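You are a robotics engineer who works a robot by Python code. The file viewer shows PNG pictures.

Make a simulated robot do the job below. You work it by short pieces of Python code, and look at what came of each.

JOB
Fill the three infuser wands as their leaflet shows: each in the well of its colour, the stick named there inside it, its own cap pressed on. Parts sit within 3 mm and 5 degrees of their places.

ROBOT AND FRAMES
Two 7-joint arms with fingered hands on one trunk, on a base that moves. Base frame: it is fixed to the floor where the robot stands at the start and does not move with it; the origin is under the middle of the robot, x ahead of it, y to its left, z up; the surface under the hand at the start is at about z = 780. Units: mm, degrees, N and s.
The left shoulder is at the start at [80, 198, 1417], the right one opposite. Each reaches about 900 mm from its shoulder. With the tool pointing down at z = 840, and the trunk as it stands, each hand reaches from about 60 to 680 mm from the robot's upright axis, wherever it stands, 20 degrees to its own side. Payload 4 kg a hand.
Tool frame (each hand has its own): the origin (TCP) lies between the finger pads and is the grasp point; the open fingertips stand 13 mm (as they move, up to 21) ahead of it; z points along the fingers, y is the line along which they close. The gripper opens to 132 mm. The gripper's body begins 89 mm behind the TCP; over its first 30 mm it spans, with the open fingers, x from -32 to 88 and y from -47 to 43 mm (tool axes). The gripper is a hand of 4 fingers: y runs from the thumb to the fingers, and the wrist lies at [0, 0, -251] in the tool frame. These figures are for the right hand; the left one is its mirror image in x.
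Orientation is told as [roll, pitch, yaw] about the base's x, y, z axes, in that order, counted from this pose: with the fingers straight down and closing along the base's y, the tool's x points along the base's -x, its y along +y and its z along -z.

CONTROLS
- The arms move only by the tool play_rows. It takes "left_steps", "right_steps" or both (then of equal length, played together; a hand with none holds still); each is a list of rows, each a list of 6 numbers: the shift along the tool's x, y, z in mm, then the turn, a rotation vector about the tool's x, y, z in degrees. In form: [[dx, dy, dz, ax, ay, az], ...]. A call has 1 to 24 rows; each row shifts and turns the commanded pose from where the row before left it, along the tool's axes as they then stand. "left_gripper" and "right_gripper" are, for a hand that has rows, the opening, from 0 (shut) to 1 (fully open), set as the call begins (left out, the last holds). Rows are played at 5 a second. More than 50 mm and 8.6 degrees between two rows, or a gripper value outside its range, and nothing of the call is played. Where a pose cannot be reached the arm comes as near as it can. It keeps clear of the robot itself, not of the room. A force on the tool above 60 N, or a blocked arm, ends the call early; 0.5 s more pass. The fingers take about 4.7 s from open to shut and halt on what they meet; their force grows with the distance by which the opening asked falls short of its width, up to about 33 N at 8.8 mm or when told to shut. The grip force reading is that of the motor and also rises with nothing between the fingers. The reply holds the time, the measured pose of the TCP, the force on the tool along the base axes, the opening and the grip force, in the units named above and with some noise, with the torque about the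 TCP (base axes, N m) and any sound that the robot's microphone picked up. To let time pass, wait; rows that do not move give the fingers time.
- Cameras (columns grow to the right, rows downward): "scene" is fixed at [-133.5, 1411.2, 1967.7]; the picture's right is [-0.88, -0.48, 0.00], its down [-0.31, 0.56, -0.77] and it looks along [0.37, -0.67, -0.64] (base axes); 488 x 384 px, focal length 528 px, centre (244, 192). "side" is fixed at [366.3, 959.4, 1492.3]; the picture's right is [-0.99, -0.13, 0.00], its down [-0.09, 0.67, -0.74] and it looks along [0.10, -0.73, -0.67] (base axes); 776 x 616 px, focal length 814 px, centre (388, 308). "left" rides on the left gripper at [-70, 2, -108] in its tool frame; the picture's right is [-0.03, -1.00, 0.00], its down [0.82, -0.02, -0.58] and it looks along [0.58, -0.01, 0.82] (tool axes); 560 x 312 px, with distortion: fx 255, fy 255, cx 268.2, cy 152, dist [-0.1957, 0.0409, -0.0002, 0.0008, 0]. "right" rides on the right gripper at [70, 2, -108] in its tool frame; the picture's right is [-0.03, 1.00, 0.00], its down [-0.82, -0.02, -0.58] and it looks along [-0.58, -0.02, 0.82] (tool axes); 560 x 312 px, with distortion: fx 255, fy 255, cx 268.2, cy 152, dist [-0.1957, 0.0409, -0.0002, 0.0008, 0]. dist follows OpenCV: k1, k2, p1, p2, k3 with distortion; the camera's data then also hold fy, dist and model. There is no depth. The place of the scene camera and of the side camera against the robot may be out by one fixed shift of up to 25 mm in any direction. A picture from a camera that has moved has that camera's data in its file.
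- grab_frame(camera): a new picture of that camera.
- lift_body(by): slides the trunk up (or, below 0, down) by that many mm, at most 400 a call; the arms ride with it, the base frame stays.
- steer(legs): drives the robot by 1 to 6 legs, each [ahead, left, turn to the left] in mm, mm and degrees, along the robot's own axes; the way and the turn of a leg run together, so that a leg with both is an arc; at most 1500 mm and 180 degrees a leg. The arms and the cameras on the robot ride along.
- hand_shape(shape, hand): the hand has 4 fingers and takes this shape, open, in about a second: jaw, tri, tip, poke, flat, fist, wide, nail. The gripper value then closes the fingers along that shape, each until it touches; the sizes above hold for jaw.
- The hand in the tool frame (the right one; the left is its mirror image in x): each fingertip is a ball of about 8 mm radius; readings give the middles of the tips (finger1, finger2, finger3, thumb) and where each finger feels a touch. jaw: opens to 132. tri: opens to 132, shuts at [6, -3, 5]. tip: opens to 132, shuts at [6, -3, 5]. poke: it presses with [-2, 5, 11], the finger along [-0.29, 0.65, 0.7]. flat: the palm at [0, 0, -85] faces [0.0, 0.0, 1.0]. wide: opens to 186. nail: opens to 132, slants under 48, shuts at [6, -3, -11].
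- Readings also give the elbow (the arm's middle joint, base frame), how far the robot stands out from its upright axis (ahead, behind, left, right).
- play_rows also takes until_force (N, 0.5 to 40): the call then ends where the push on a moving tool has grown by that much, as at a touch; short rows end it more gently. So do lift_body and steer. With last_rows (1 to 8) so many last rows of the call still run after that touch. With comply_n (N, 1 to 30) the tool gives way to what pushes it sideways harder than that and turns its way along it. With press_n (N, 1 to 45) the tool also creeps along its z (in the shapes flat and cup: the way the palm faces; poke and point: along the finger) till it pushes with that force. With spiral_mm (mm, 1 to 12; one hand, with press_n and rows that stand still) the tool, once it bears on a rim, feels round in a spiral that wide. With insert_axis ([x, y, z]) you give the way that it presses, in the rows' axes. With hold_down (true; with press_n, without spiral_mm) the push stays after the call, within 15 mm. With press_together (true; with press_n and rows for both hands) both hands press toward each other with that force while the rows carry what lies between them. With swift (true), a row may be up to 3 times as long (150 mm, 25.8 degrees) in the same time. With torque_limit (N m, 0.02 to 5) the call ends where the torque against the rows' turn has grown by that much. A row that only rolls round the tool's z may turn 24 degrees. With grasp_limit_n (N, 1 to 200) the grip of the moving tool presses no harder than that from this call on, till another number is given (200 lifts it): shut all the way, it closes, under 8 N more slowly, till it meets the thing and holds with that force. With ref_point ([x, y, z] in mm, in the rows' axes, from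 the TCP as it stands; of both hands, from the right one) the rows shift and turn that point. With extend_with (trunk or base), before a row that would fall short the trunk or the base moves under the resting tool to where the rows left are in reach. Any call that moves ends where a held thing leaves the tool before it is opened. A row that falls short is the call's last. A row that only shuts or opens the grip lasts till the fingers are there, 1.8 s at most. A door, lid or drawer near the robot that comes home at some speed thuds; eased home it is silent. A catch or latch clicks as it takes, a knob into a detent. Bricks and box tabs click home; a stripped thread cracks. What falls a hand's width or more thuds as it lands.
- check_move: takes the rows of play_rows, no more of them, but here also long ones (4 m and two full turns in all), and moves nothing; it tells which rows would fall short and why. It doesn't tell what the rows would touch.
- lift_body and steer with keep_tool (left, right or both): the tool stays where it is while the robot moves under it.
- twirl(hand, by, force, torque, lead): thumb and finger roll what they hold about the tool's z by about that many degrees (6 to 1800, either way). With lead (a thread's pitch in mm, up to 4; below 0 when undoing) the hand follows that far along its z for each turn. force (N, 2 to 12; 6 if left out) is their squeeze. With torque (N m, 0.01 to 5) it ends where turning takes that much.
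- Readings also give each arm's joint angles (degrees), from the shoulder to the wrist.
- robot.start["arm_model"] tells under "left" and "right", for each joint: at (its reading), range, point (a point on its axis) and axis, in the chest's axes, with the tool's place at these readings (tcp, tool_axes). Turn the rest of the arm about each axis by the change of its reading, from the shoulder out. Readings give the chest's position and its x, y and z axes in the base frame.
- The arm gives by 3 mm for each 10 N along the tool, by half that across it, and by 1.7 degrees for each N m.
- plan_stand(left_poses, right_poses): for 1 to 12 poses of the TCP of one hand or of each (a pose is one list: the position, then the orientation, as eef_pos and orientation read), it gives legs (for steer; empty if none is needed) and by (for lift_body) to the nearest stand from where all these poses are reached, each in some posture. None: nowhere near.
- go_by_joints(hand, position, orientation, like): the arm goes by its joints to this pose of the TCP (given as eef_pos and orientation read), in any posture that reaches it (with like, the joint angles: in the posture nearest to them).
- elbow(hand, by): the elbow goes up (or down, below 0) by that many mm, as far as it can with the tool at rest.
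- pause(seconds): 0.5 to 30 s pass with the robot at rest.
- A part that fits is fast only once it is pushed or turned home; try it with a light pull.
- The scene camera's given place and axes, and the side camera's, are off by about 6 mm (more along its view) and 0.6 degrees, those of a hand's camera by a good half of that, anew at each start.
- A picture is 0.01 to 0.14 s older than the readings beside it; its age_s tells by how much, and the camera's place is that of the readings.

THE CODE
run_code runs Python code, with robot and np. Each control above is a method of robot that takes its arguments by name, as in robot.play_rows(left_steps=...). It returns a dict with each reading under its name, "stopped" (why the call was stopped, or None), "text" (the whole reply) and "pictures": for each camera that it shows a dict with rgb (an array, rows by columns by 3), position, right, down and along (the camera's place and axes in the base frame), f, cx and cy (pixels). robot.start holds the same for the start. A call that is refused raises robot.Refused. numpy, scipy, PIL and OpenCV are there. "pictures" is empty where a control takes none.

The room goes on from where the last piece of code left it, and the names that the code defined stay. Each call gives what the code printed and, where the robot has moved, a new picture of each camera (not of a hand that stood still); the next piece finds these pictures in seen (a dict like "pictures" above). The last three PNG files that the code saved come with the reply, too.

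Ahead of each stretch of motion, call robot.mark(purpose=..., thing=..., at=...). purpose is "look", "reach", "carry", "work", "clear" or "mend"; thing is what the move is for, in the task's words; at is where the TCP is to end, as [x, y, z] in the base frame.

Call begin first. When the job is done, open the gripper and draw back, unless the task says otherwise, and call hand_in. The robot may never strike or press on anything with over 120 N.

Request:
begin()

```text
The code runs in /workdir/runs/start0.
time_s: 0.0
left_eef_pos: [317.1, 397.7, 1023.0]
left_orientation: [-0.1, 0.1, 0.0]
left_wrist_force: [-1.1, 0.7, -0.2]
left_torque: [-0.02, 0.03, -0.01]
left_grip_width: 132.0
left_finger_force: 0.2
left_shape: jaw
left_fingertips: [[-17.9, 74.3, 4.6], [18.2, 73.7, 5.2], [18.4, -73.1, 5.1], [-17.9, -73.8, 4.4]]
left_joint angles: [40.3, -38.1, 72.4, 83.3, 107.8, 161.7, 157.6]
left_elbow: [94.5, 207.3, 1163.8]
right_eef_pos: [453.2, 75.5, 1040.2]
right_orientation: [0.1, 0.0, -0.1]
right_wrist_force: [0.1, -0.8, 0.3]
right_torque: [0.01, 0.01, -0.02]
right_grip_width: 131.7
right_finger_force: 0.0
right_shape: jaw
right_fingertips: [[17.6, 73.6, 4.7], [-17.7, 74.0, 5.0], [-18.7, -74.4, 5.1], [17.6, -74.9, 4.8]]
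right_joint angles: [-36.2, 5.7, 48.7, 63.7, 105.8, 163.9, 51.9]
right_elbow: [222.1, -93.8, 1181.6]
trunk travel left (down, up): [-826.0, 14.0]
robot x, y, heading: [-0.4, 1.2, -0.2]
stands out: [513.0, 275.0, 481.0, 291.0]
chest position: [2.6, 1.3, 1416.8]
chest axes: [[1.0, 0.0, -0.0015], [0.0, 1.0, -0.0011], [0.0015, 0.0011, 1.0]]
at 0 s; pictures: scene, right, left, side
```

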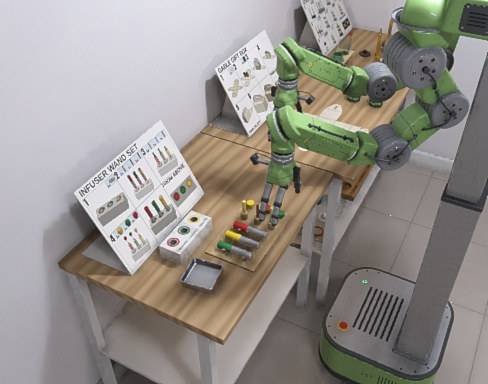

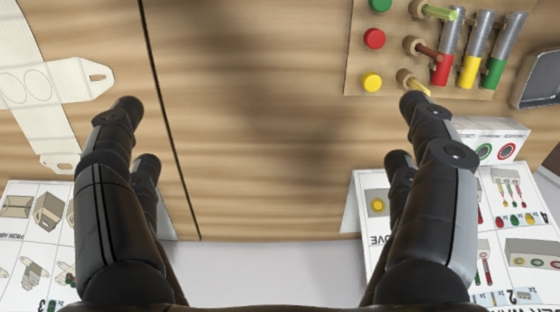

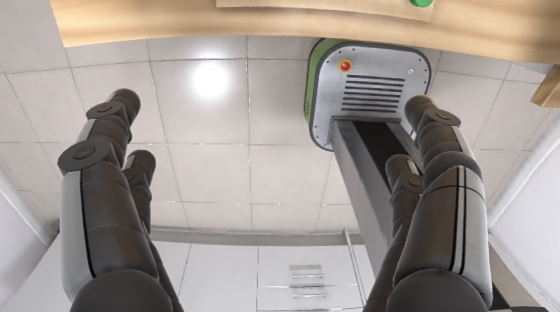

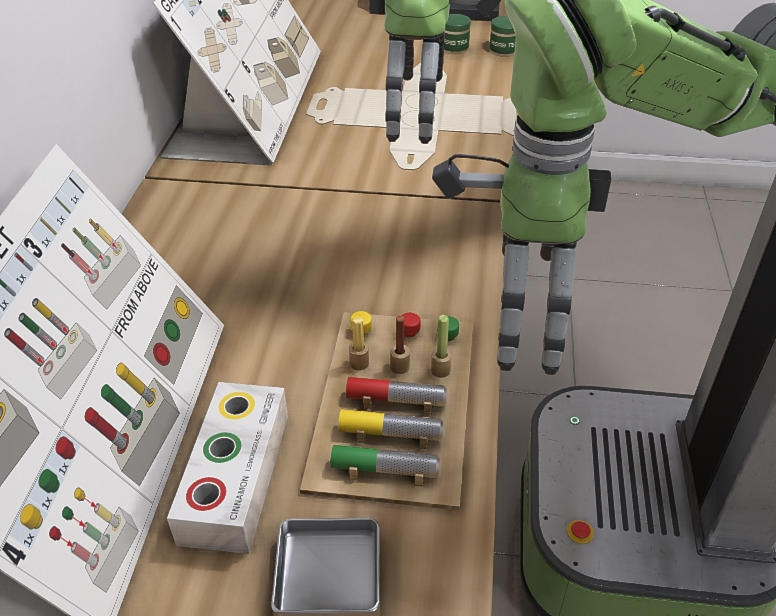

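```python
from PIL import Image
import cv2, os
print(robot.start.keys())
P=robot.start['pictures']
for k,v in P.items():
    print(k,{a:(b if a!='rgb' else b.shape) for a,b in v.items()})
def crop(img,box,s,name):
    im=Image.fromarray(img).crop(box)
    im=im.resize((int(im.width*s),int(im.height*s)),Image.LANCZOS); im.save(name)
crop(P['side']['rgb'],(0,130,260,616),3,'a.png')
crop(P['side']['rgb'],(150,290,500,570),4,'b.png')
crop(P['scene']['rgb'],(60,110,300,310),5,'c.png')
print(robot.start['arm_model'])
```

```text
dict_keys(['stopped', 'text', 'time_s', 'left_eef_pos', 'left_orientation', 'left_wrist_force', 'left_torque', 'left_grip_width', 'left_finger_force', 'left_shape', 'left_fingertips', 'left_joint angles', 'left_elbow', 'right_eef_pos', 'right_orientation', 'right_wrist_force', 'right_torque', 'right_grip_width', 'right_finger_force', 'right_shape', 'right_fingertips', 'right_joint angles', 'right_elbow', 'trunk travel left (down, up)', 'robot x, y, heading', 'stands out', 'chest position', 'chest axes', 'pictures', 'arm_model'])
scene {'position': array([-133.5, 1411.2, 1967.7]), 'right': array([-0.8766, -0.4813,  0.    ]), 'down': array([-0.3091,  0.563 , -0.7665]), 'along': array([ 0.3689, -0.6719, -0.6423]), 'f': 527.5, 'cx': 244.0, 'cy': 192.0, 'age_s': 0.131, 'rgb': (384, 488, 3)}
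right {'position': array([ 383.3,   75.4, 1148.9]), 'right': array([ 2.580e-02,  9.997e-01, -9.000e-04]), 'down': array([ 0.8167, -0.0205,  0.5768]), 'along': array([ 0.5765, -0.0157, -0.817 ]), 'f': 255.0, 'cx': 268.2, 'cy': 152.0, 'fy': 255.0, 'dist': array([-0.1957,  0.0409, -0.0002,  0.0008,  0.    ]), 'model': 'radial', 'age_s': 0.117, 'rgb': (312, 560, 3)}
left {'position': array([ 387.1,  399.4, 1131.2]), 'right': array([ 0.0241, -0.9997,  0.0021]), 'down': array([-0.8158, -0.0185,  0.5781]), 'along': array([-0.5779, -0.0156, -0.816 ]), 'f': 255.0, 'cx': 268.2, 'cy': 152.0, 'fy': 255.0, 'dist': array([-0.1957,  0.0409, -0.0002,  0.0008,  0.    ]), 'model': 'radial', 'age_s': 0.139, 'rgb': (312, 560, 3)}
side {'position': array([ 366.3,  959.4, 1492.3]), 'right': array([-0.9914, -0.1311,  0.    ]), 'down': array([-0.0883,  0.6681, -0.7388]), 'along': array([ 0.0968, -0.7325, -0.6739]), 'f': 813.6, 'cx': 388.0, 'cy': 308.0, 'age_s': 0.118, 'rgb': (616, 776, 3)}
{'left': {'at': [40.25, -38.14, 72.42, 83.28, 107.83, 161.75, 157.57], 'range': [[-107.0, 107.0], [-66.0, 124.0], [-26.0, 95.0], [2.0, 147.0], [-164.0, 164.0], [-164.0, 164.0], [-172.0, 172.0]], 'point': [[77.7, 195.9, 100.5], [77.8, 196.0, 0.5], [-1.1, 129.1, -131.8], [94.0, 209.6, -250.0], [172.7, 276.3, -236.6], [313.0, 395.0, -140.3], [313.1, 395.1, -210.3]], 'axis': [[-0.0015, -0.0011, 1.0], [0.6462, -0.7632, 0.0002], [0.6462, -0.7632, 0.0002], [0.6462, -0.7632, 0.0002], [-0.6759, -0.5724, -0.4643], [-0.8016, -0.3311, 0.4979], [-0.0024, -0.0013, 1.0]], 'slides': [False, False, False, False, False, False, False], 'tcp': [313.6, 395.4, -391.6], 'tool_axes': [[-1.0, -0.0001, -0.0024], [-0.0001, 1.0, 0.0013], [0.0024, 0.0013, -1.0]]}, 'right': {'at': [-36.18, 5.66, 48.73, 63.72, 105.75, 163.93, 51.94], 'range':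 [[-107.0, 107.0], [-66.0, 124.0], [-26.0, 95.0], [2.0, 147.0], [-164.0, 164.0], [-164.0, 164.0], [-172.0, 172.0]], 'point': [[77.7, -199.2, 100.1], [77.8, -199.1, 0.0], [91.4, -189.1, -167.0], [218.7, -96.1, -235.3], [301.9, -35.2, -220.9], [449.4, 72.7, -122.8], [449.6, 72.8, -192.8]], 'axis': [[0.0015, 0.0011, -1.0], [0.5904, -0.8071, 0.0], [0.5904, -0.8071, 0.0], [0.5904, -0.8071, 0.0], [0.7113, 0.5202, 0.4727], [0.535, 0.6825, -0.498], [0.0023, 0.0015, -1.0]], 'slides': [False, False, False, False, False, False, False], 'tcp': [450.0, 73.1, -374.1], 'tool_axes': [[-1.0, 0.0001, -0.0023], [0.0001, 1.0, 0.0015], [0.0023, 0.0015, -1.0]]}}
at 0 s; pictures: a.png, b.png, c.png
```

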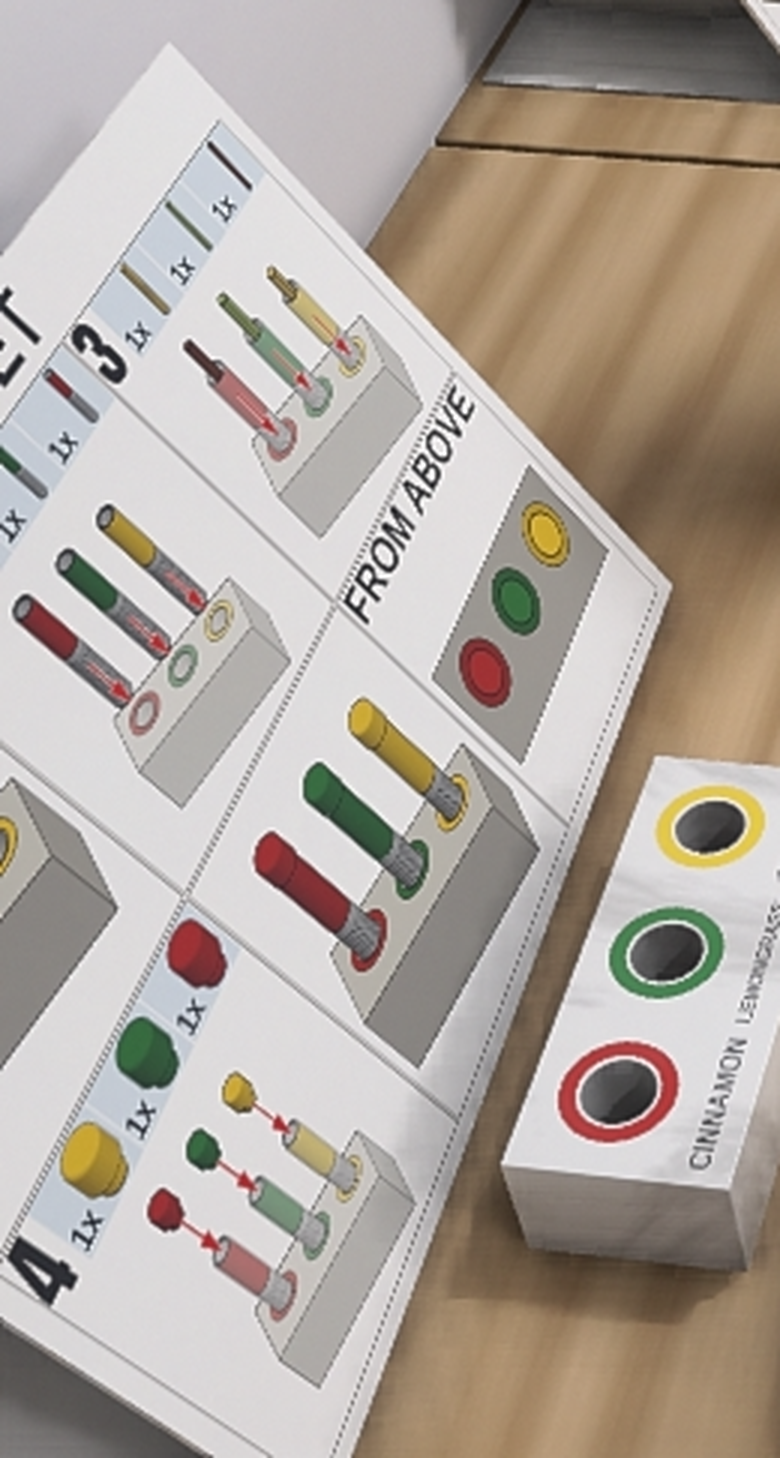

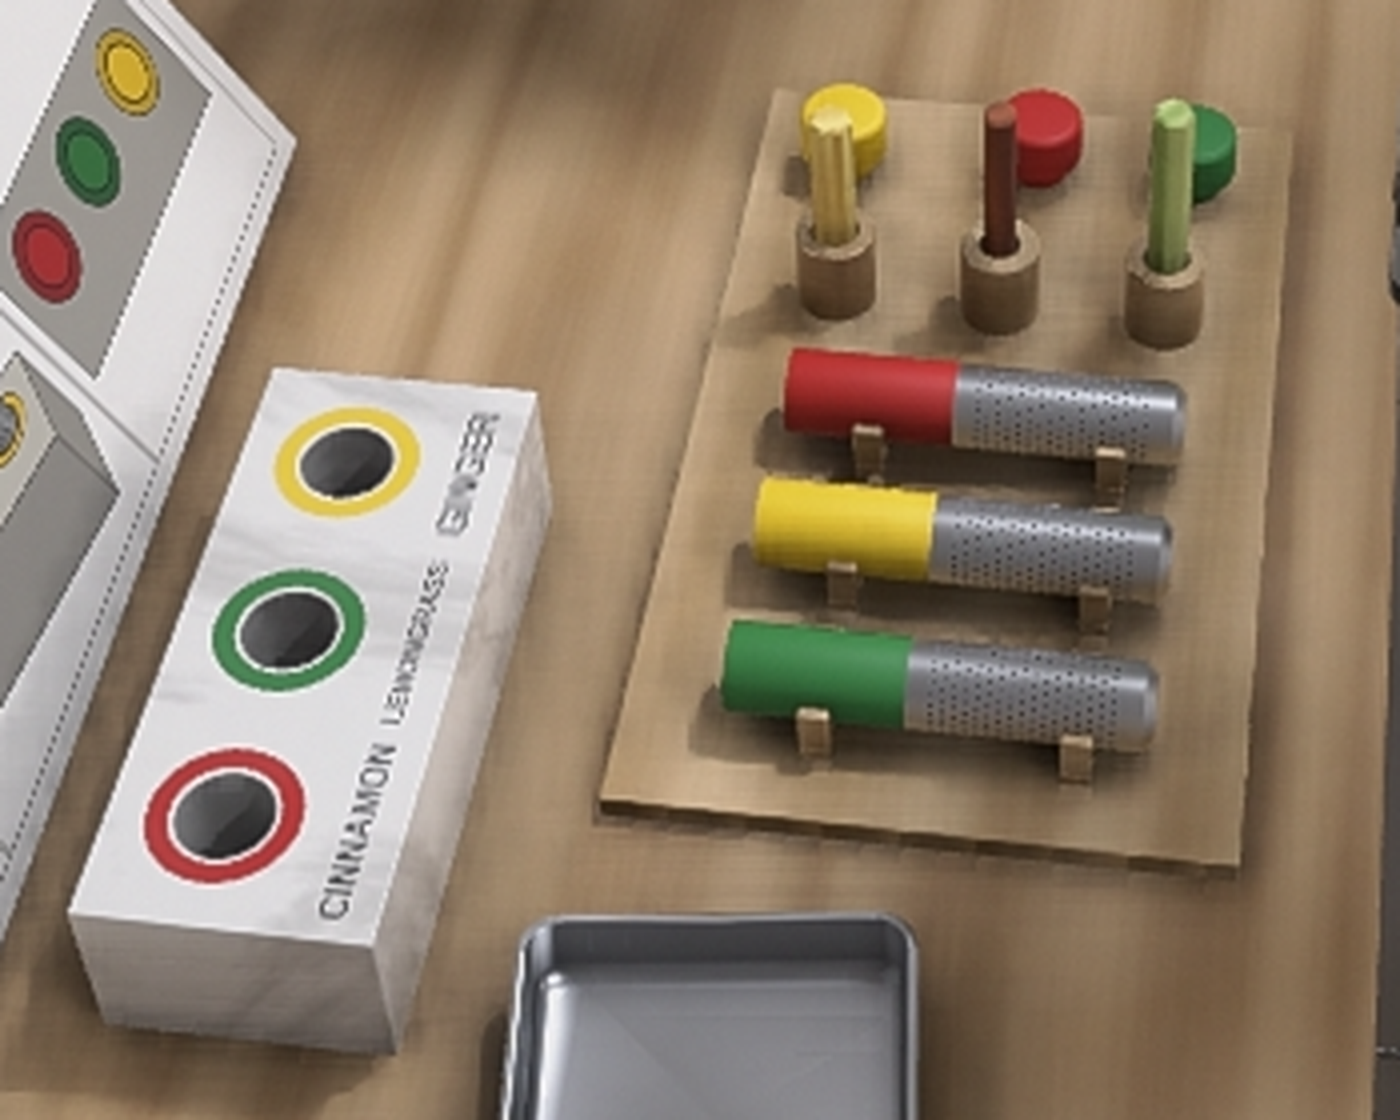

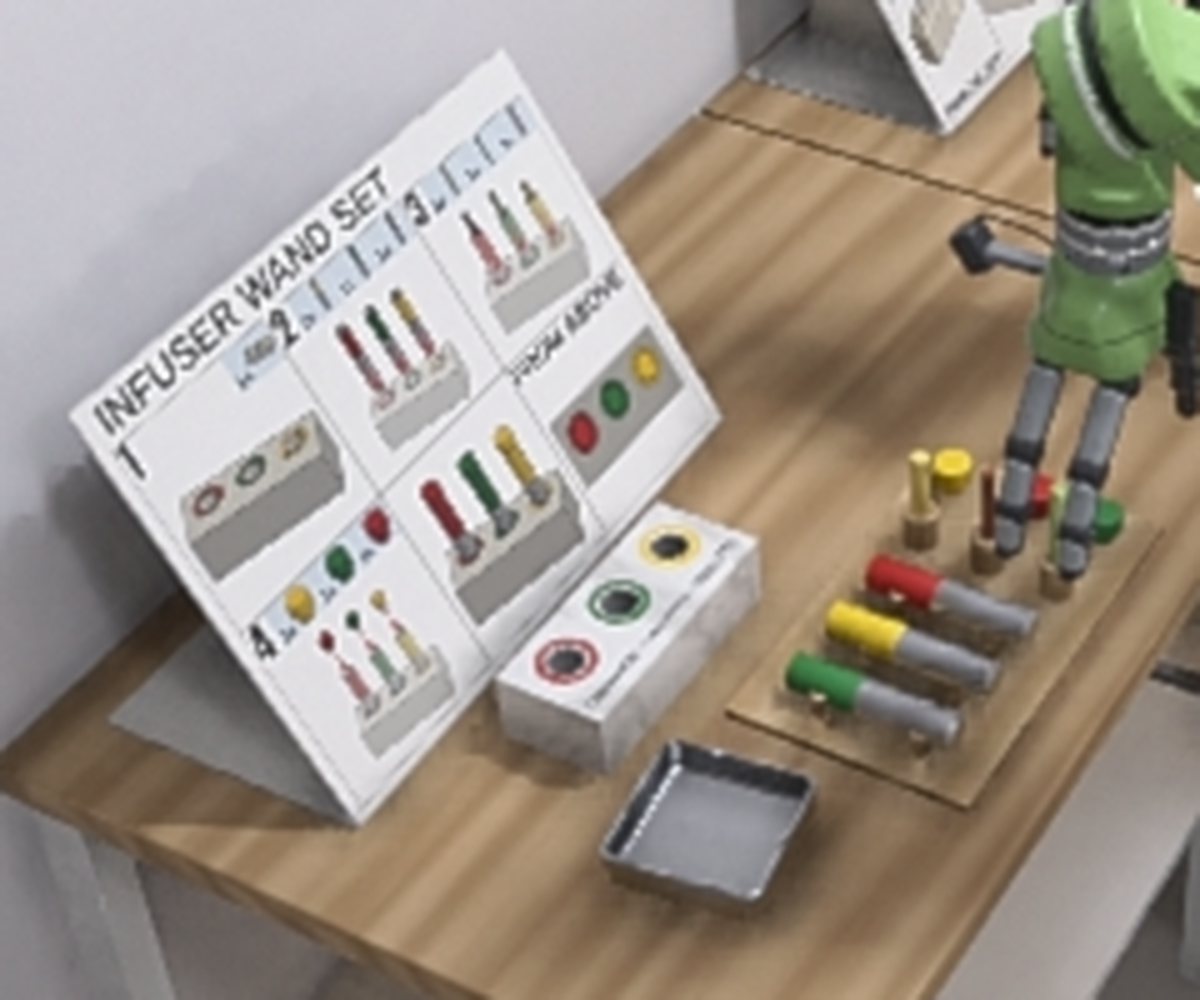

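```python
from scipy.spatial.transform import Rotation as Rot
from scipy.optimize import least_squares
np.set_printoptions(precision=2,suppress=True,linewidth=160)
def grab(cam,n=6):
    acc=None
    for i in range(n):
        r=robot.grab_frame(camera=cam)
        p=r['pictures'][cam]
        acc=p['rgb'].astype(float) if acc is None else acc+p['rgb']
    p=dict(p); p['rgb']=np.clip(acc/n+0.5,0,255).astype(np.uint8)
    return p
S0={c:grab(c,8) for c in ['side','scene','right','left']}
def proj(c,X):
    X=np.atleast_2d(np.array(X,float))-c['position']
    z=X@c['along']; x=X@c['right']/z; y=X@c['down']/z
    if 'dist' in c:
        k1,k2,p1,p2,k3=c['dist']; r2=x*x+y*y; d=1+k1*r2+k2*r2*r2+k3*r2**3
        x,y=x*d+2*p1*x*y+p2*(r2+2*x*x), y*d+p1*(r2+2*y*y)+2*p2*x*y
    return np.stack([c['cx']+c['f']*x,c['cy']+c.get('fy',c['f'])*y],-1)
def ray(c,uv):
    uv=np.array(uv,float)
    x=(uv[0]-c['cx'])/c['f']; y=(uv[1]-c['cy'])/c.get('fy',c['f'])
    if 'dist' in c:
        k1,k2,p1,p2,k3=c['dist']; x0,y0=x,y
        for i in range(60):
            r2=x*x+y*y; d=1+k1*r2+k2*r2*r2+k3*r2**3
            x,y=(x0-2*p1*x*y-p2*(r2+2*x*x))/d,(y0-p1*(r2+2*y*y)-2*p2*x*y)/d
    d=c['along']+x*c['right']+y*c['down']
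    return d/np.linalg.norm(d)
def onz(c,uv,z):
    d=ray(c,uv); return c['position']+d*(z-c['position'][2])/d[2]
def tri(obs):
    A=np.zeros((3,3));b=np.zeros(3)
    for c,uv in obs:
        d=ray(c,uv);M=np.eye(3)-np.outer(d,d);A+=M;b+=M@c['position']
    X=np.linalg.solve(A,b)
    return X,[proj(c,X)[0]-uv for c,uv in obs]
from PIL import ImageDraw
def view(c,box,s,name,pts=None,lines=None,grid=20):
    im=Image.fromarray(c['rgb']).crop(box)
    im=im.resize((int(im.width*s),int(im.height*s)),Image.BICUBIC)
    d=ImageDraw.Draw(im)
    f=lambda p:((p[0]-box[0])*s,(p[1]-box[1])*s)   # continuous coords: pixel i spans i..i+1
    if grid:
        for u in range((box[0]//grid+1)*grid,box[2],grid):
            x=f((u,0))[0]; d.line([(x,0),(x,8)],fill=(0,0,255)); d.text((x+2,8),str(u),fill=(0,0,255))
            for v in range((box[1]//grid+1)*grid,box[3],grid):
                x,y=f((u,v)); d.line([(x-2,y),(x+2,y)],fill=(0,0,255)); d.line([(x,y-2),(x,y+2)],fill=(0,0,255))
        for v in range((box[1]//grid+1)*grid,box[3],grid):
            y=f((0,v))[1]; d.line([(0,y),(8,y)],fill=(0,0,255)); d.text((10,y-4),str(v),fill=(0,0,255))
    if pts is not None:
        for p in pts:
            x,y=f(p); d.ellipse([x-1.5,y-1.5,x+1.5,y+1.5],fill=(255,0,255))
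    if lines is not None:
        for L in lines:
            d.line([f(p) for p in L],fill=(0,255,255))
    im.save(name)
view(S0['right'],(330,0,560,180),6,'a.png')
view(S0['side'],(290,300,490,520),6,'b.png')
view(S0['scene'],(150,190,300,300),9,'c.png',grid=10)
```

```text
at 0 s; pictures: a.png, b.png, c.png
```

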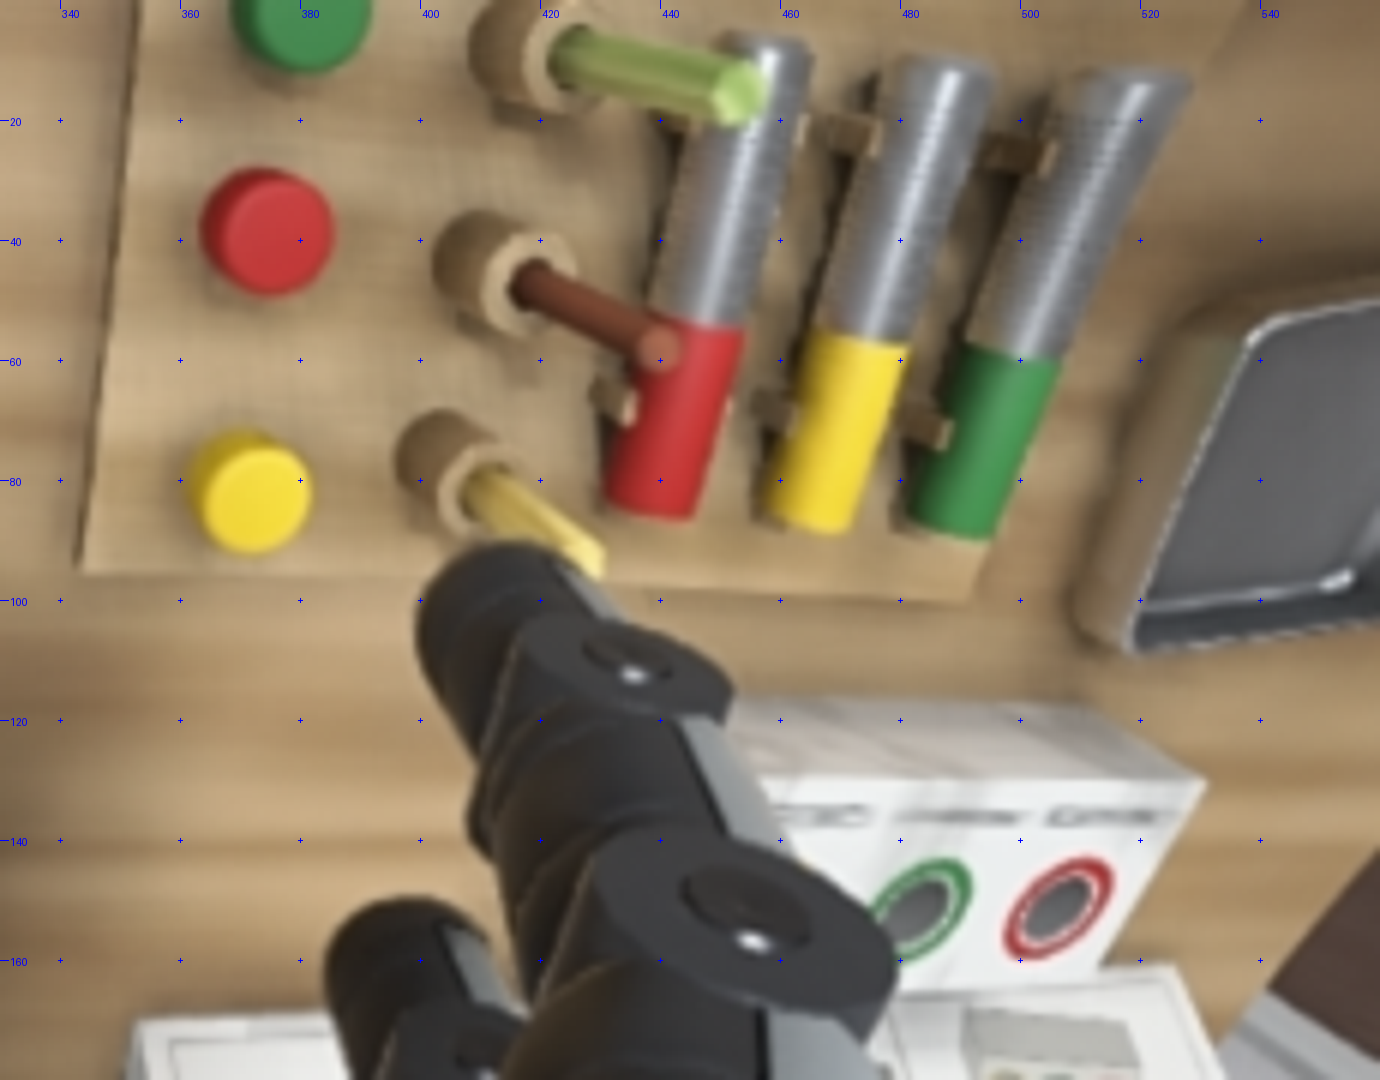

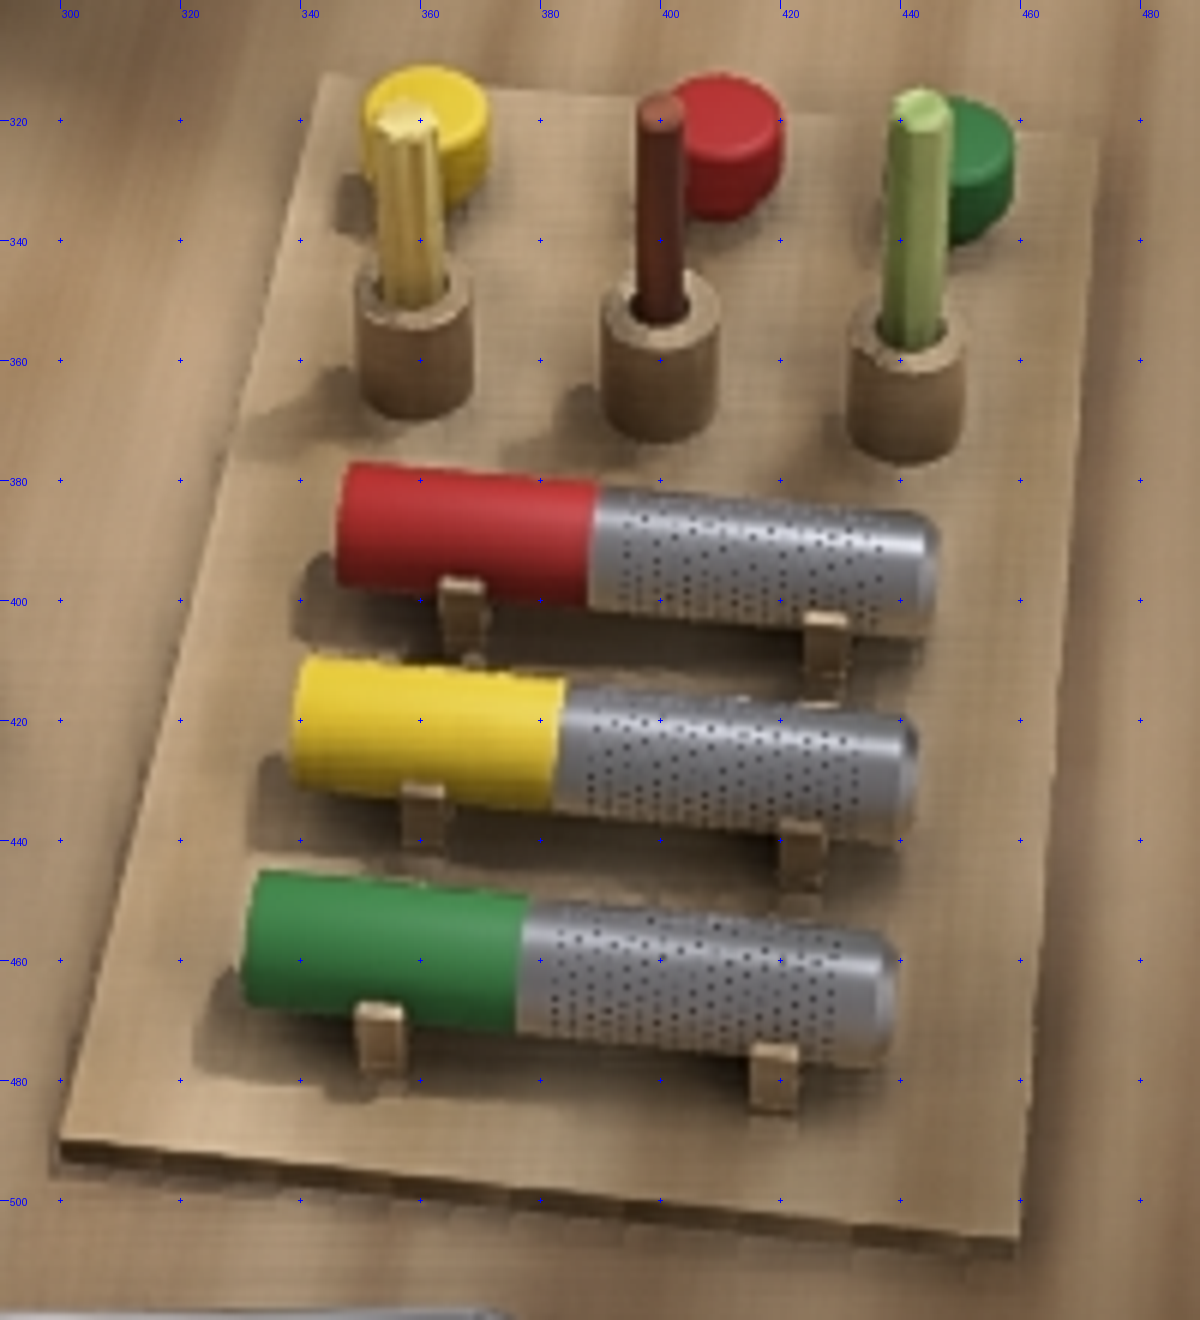

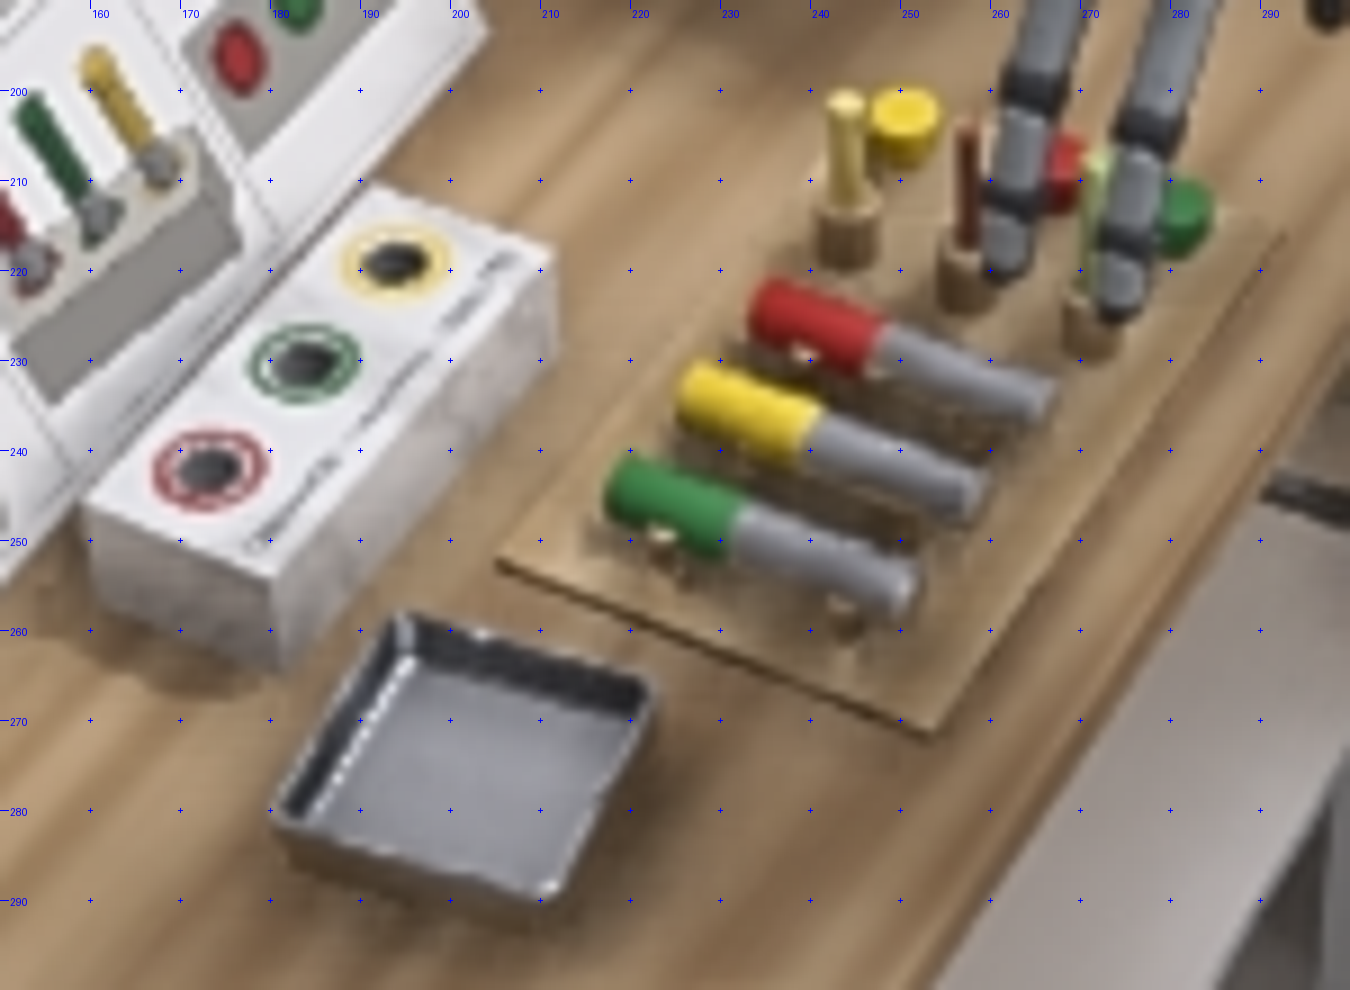

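```python
F={
'b_nl':dict(side=(300,489.8),right=(492,100.3),scene=(205.2,252.1)),
'b_nr':dict(side=(459.7,506),scene=(253.5,271.2)),
'b_fl':dict(side=(343.7,312.3),right=(343.5,95)),
'b_fr':dict(side=(473.3,322.5),scene=(292.6,215.5)),
'capY':dict(side=(361,318),right=(372.3,83.2),scene=(250.7,202.3)),
'capR':dict(side=(410.5,319.3),right=(375.3,39.5)),
'capG':dict(side=(448.7,323),right=(381.2,1.5),scene=(281,212.5)),
'stY':dict(side=(357.7,320),scene=(243.9,201.3),right=(427.3,93)),
'stR':dict(side=(400,318.6),right=(439.7,58)),
'stG':dict(side=(443.3,318),right=(453.3,15.3),scene=(272.2,207.5)),
'wY':dict(side=(236.8,405.5),scene=(193.9,219.1)),
'wG':dict(side=(222.2,447.3),scene=(183.9,230.3),right=(483,151.5)),
'wR':dict(side=(206,493.8),scene=(173.3,242.1),right=(506.3,151.2)),
'st_nr':dict(side=(243.2,526.2),scene=(180,253.8),right=(531.3,130)),
}
for k,o in F.items():
    X,e=tri([(S0[c],uv) for c,uv in o.items()]); print(k,X,np.array(e).ravel())
    if 'side' in o and 'scene' in o:
        X,e=tri([(S0[c],o[c]) for c in ['side','scene']]); print('     ss',X,np.array(e).ravel())
R0=np.diag([-1.,1,-1])
def Rof(o): return Rot.from_euler('xyz',o,degrees=True).as_matrix()@R0
def Oof(R): return Rot.from_matrix(R@R0.T).as_euler('xyz',degrees=True)
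st=robot.start
def tips(st,h): return np.array(st[h+'_eef_pos'])+np.array(st[h+'_fingertips'])@Rof(st[h+'_orientation']).T
T=np.vstack([tips(st,'left'),tips(st,'right')])
view(S0['side'],(370,0,630,400),3.5,'a.png',pts=proj(S0['side'],T))
view(S0['left'],(0,0,560,312),2.5,'b.png',pts=proj(S0['left'],T[:4]))
view(S0['right'],(0,0,560,312),2.5,'c.png',pts=proj(S0['right'],T[4:]))
```

```text
b_nl [526.19 474.85 778.28] [-2.75 -0.59  0.36 -6.8  -2.34 -1.88]
     ss [528.32 459.56 754.92] [-0.05  0.16  0.05 -0.05]
b_nr [355.95 460.   759.04] [ 0.04 -0.04  0.01 -0.  ]
     ss [355.95 460.   759.04] [ 0.04 -0.04  0.01 -0.  ]
b_fl [532.53 190.95 773.97] [-4.72 -2.29  0.64 -4.36]
b_fr [356.98 175.52 758.61] [ 0.05  0.1   0.02 -0.05]
     ss [356.98 175.52 758.61] [ 0.05  0.1   0.02 -0.05]
capY [500.33 223.45 797.26] [-2.01 -2.05 -0.14 -6.93 -1.95 -0.68]
     ss [500.11 210.15 782.84] [ 0.06 -0.8  -0.07  0.28]
capR [441.28 219.63 797.17] [-4.39 -1.14  0.52 -4.24]
capG [388.79 219.5  795.51] [-0.74 -0.17 -0.99 -6.12 -2.04 -0.53]
     ss [388.27 203.5  780.49] [ 0.05 -0.13 -0.01  0.04]
stY [493.38 282.47 849.51] [-1.89 -2.13 -1.84 -0.7   0.09 -6.91]
     ss [493.31 270.71 836.44] [ 0.06 -0.78 -0.07  0.27]
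stR [447.07 283.94 857.48] [-4.58 -1.34  0.82 -4.47]
stG [392.95 282.1  863.48] [-0.29 -1.43 -0.52 -6.61 -2.19 -0.27]
     ss [393.17 265.64 847.76] [ 0.06 -1.12 -0.1   0.39]
wY [609.57 394.19 806.57] [ 0.11 -0.27 -0.04  0.08]
     ss [609.57 394.19 806.57] [ 0.11 -0.27 -0.04  0.08]
wG [609.23 460.4  820.31] [-3.73 -2.43 -1.76 -1.66  0.64 -6.65]
     ss [609.79 451.74 805.36] [ 0.07 -0.11 -0.01  0.03]
wR [609.09 518.68 820.68] [-4.28 -2.17 -1.82 -1.89  0.71 -6.7 ]
     ss [609.89 510.1  804.54] [-0.01  0.04  0.03 -0.01]
st_nr [563.06 550.33 821.13] [-4.45 -1.68 -1.87 -1.77  0.95 -6.66]
     ss [562.35 543.24 807.35] [-0.02  0.05  0.03 -0.02]
at 0 s; pictures: a.png, b.png, c.png
```

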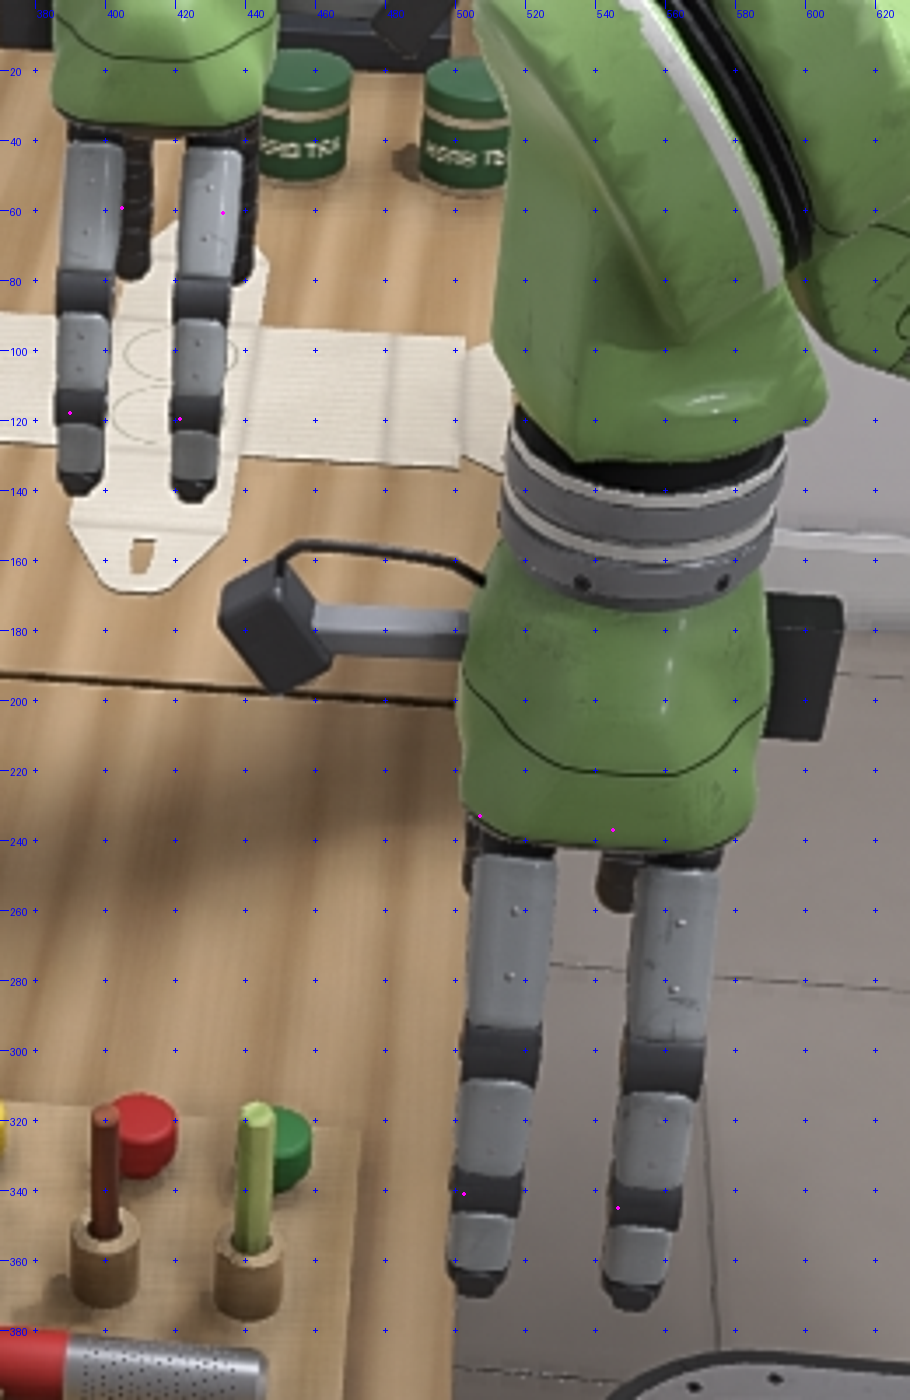

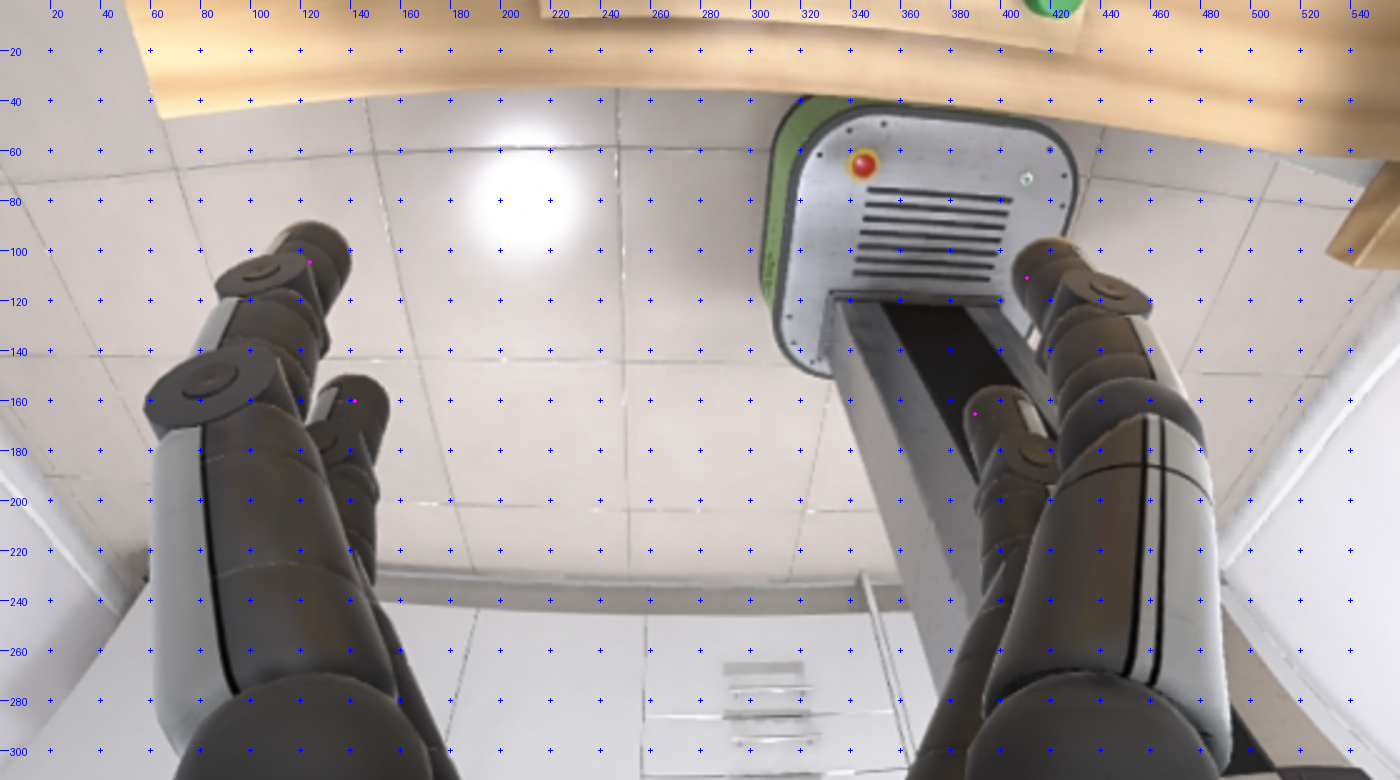

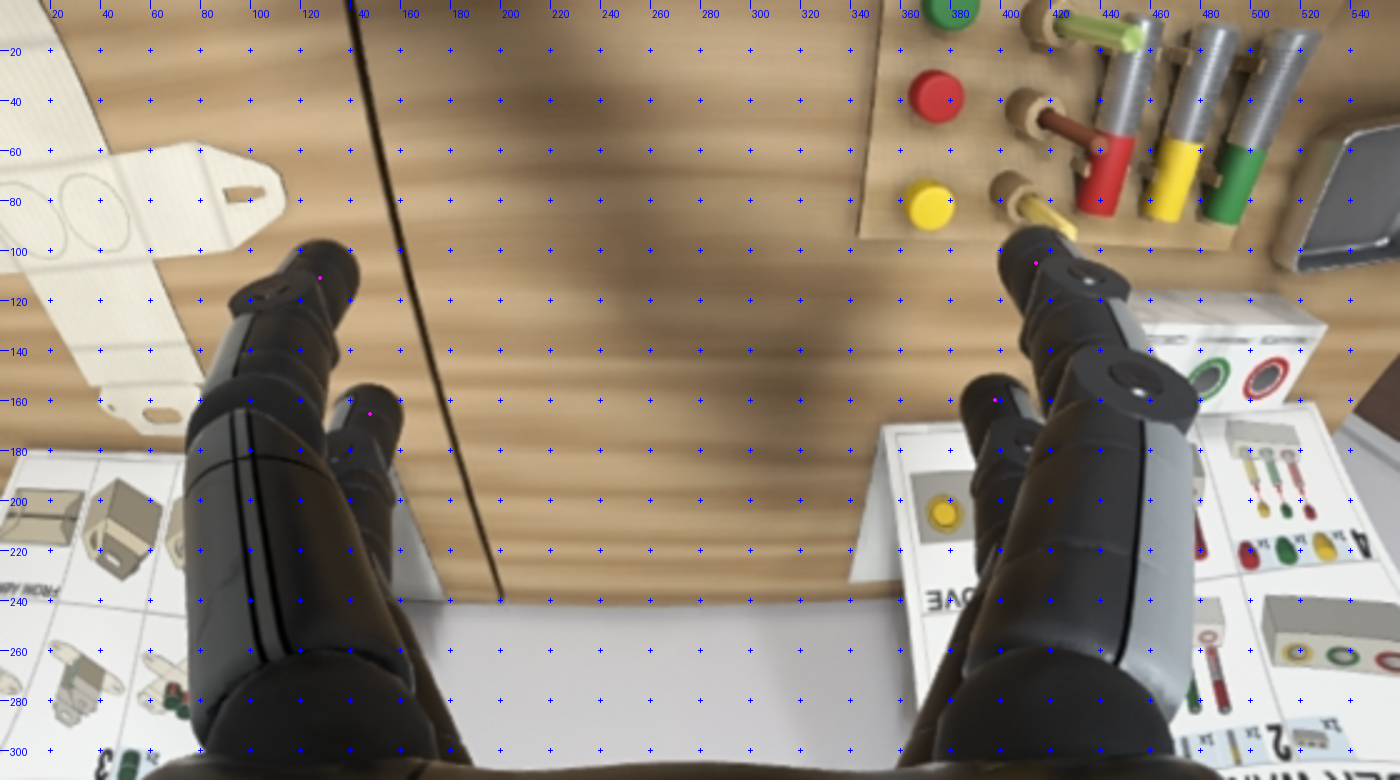

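```python
view(S0['side'],(480,230,590,390),7,'a.png',grid=10)
view(S0['side'],(375,50,455,160),8,'b.png',grid=10)
view(S0['side'],(155,370,300,565),7,'c.png',grid=10)
```

```text
at 0 s; pictures: a.png, b.png, c.png
```

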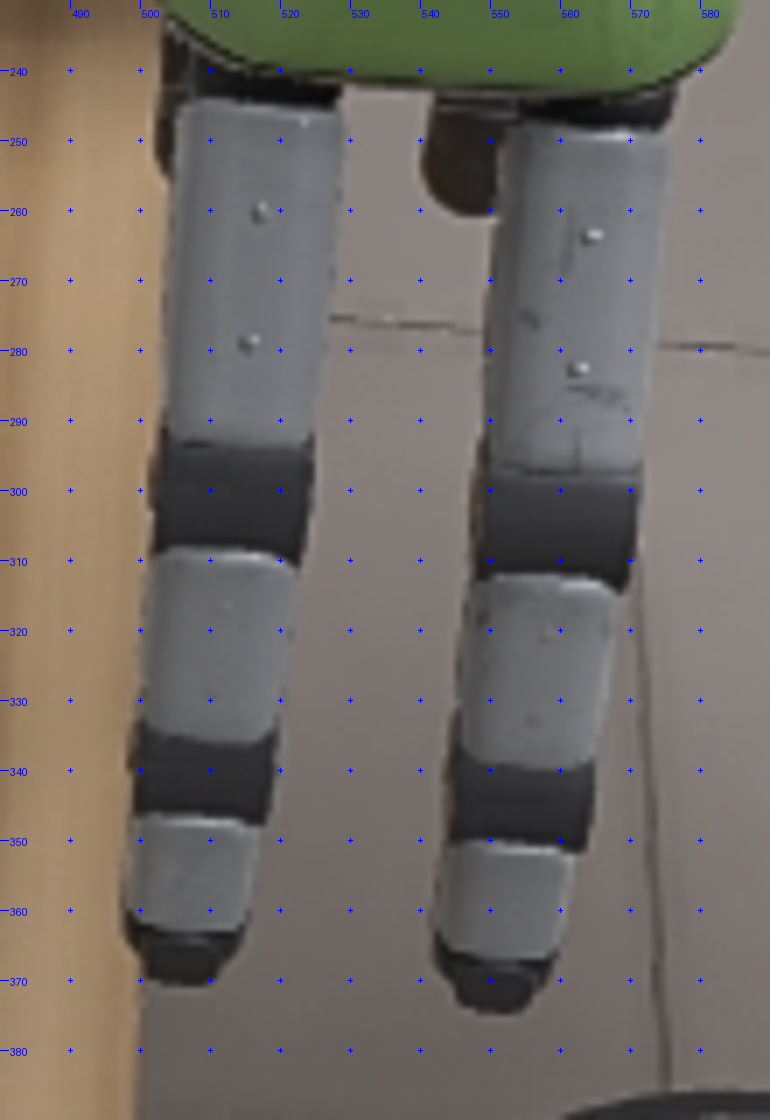

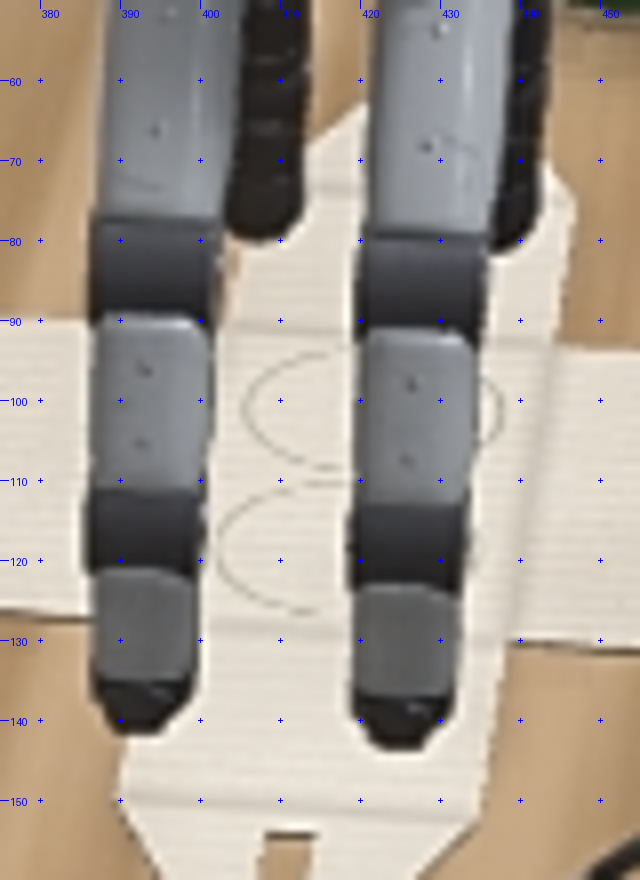

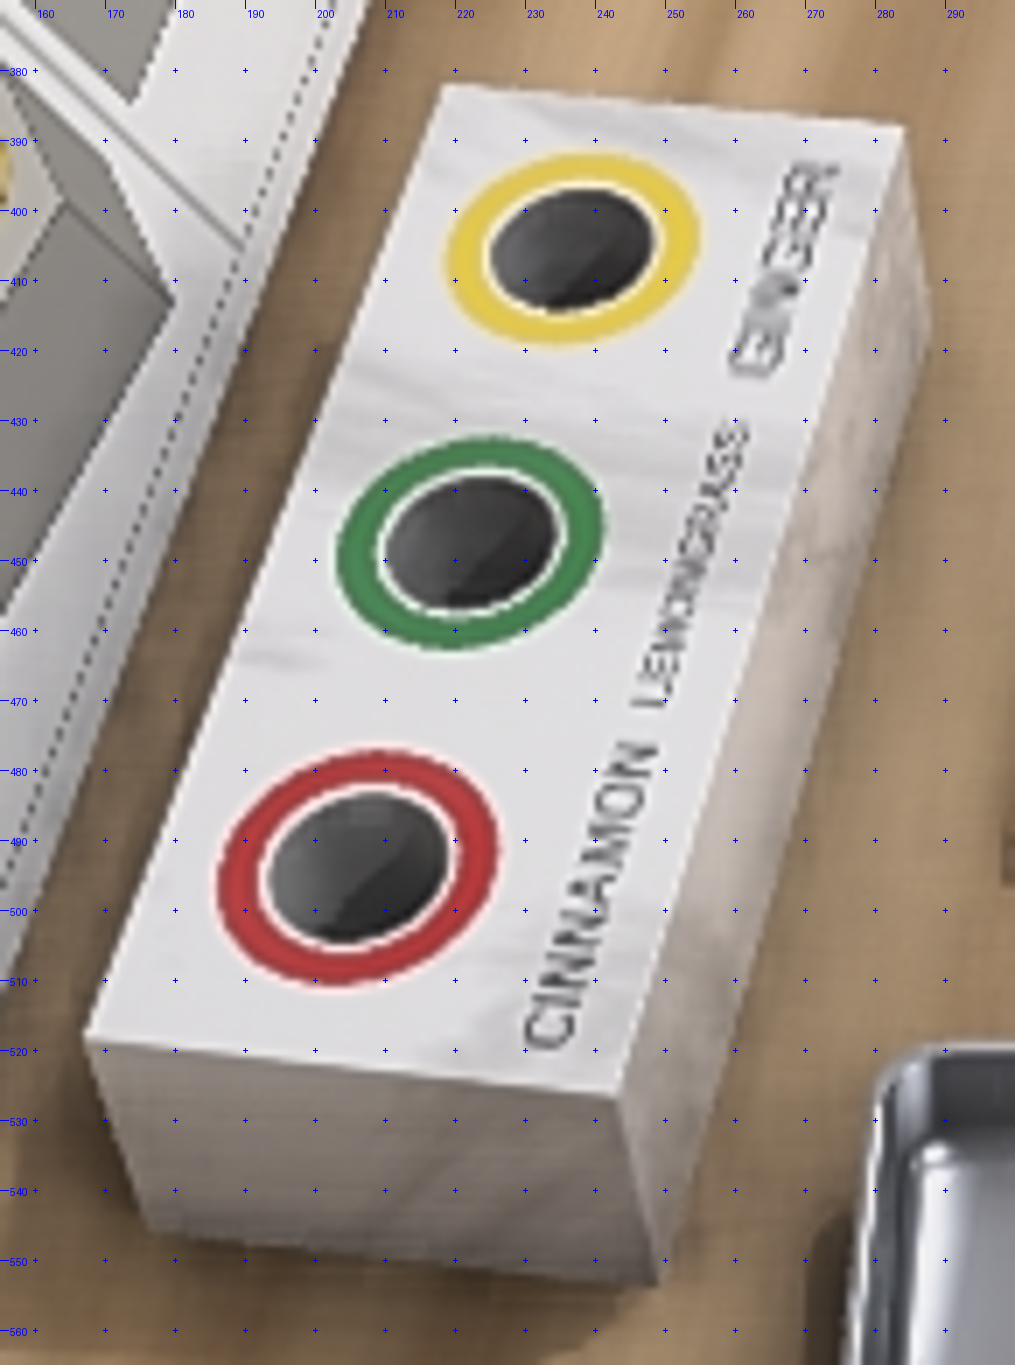

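```python
def corr(c,p):
    # p: shift (camera axes) and rotation (camera axes, deg)
    A=np.stack([c['right'],c['down'],c['along']],1)
    U,_,Vt=np.linalg.svd(A);A=U@Vt
    d=dict(c); d['position']=c['position']+A@p[:3]
    B=A@Rot.from_rotvec(p[3:6],degrees=True).as_matrix()
    d['right'],d['down'],d['along']=B.T
    return d
def shift(c,s):
    d=dict(c); d['position']=c['position']+s; return d
def state(n=8):
    rs=[robot.grab_frame(camera='left') for i in range(n)]
    return rs
rs=state(3); print(rs[0].keys()); print(rs[0]['text'])
for r in rs: print(r['pictures']['left']['position'],r['pictures']['left']['along'])
view(S0['left'],(80,70,180,190),7,'a.png',grid=10)
view(S0['left'],(370,70,470,190),7,'b.png',grid=10)
view(S0['left'],(200,0,460,50),5,'c.png',grid=10)
```

```text
dict_keys(['stopped', 'text', 'taken', 'pictures'])
taken
[ 387.1  399.4 1131.2] [-0.58 -0.02 -0.82]
[ 387.1  399.4 1131.2] [-0.58 -0.02 -0.82]
[ 387.1  399.4 1131.2] [-0.58 -0.02 -0.82]
at 0 s; pictures: a.png, b.png, c.png
```

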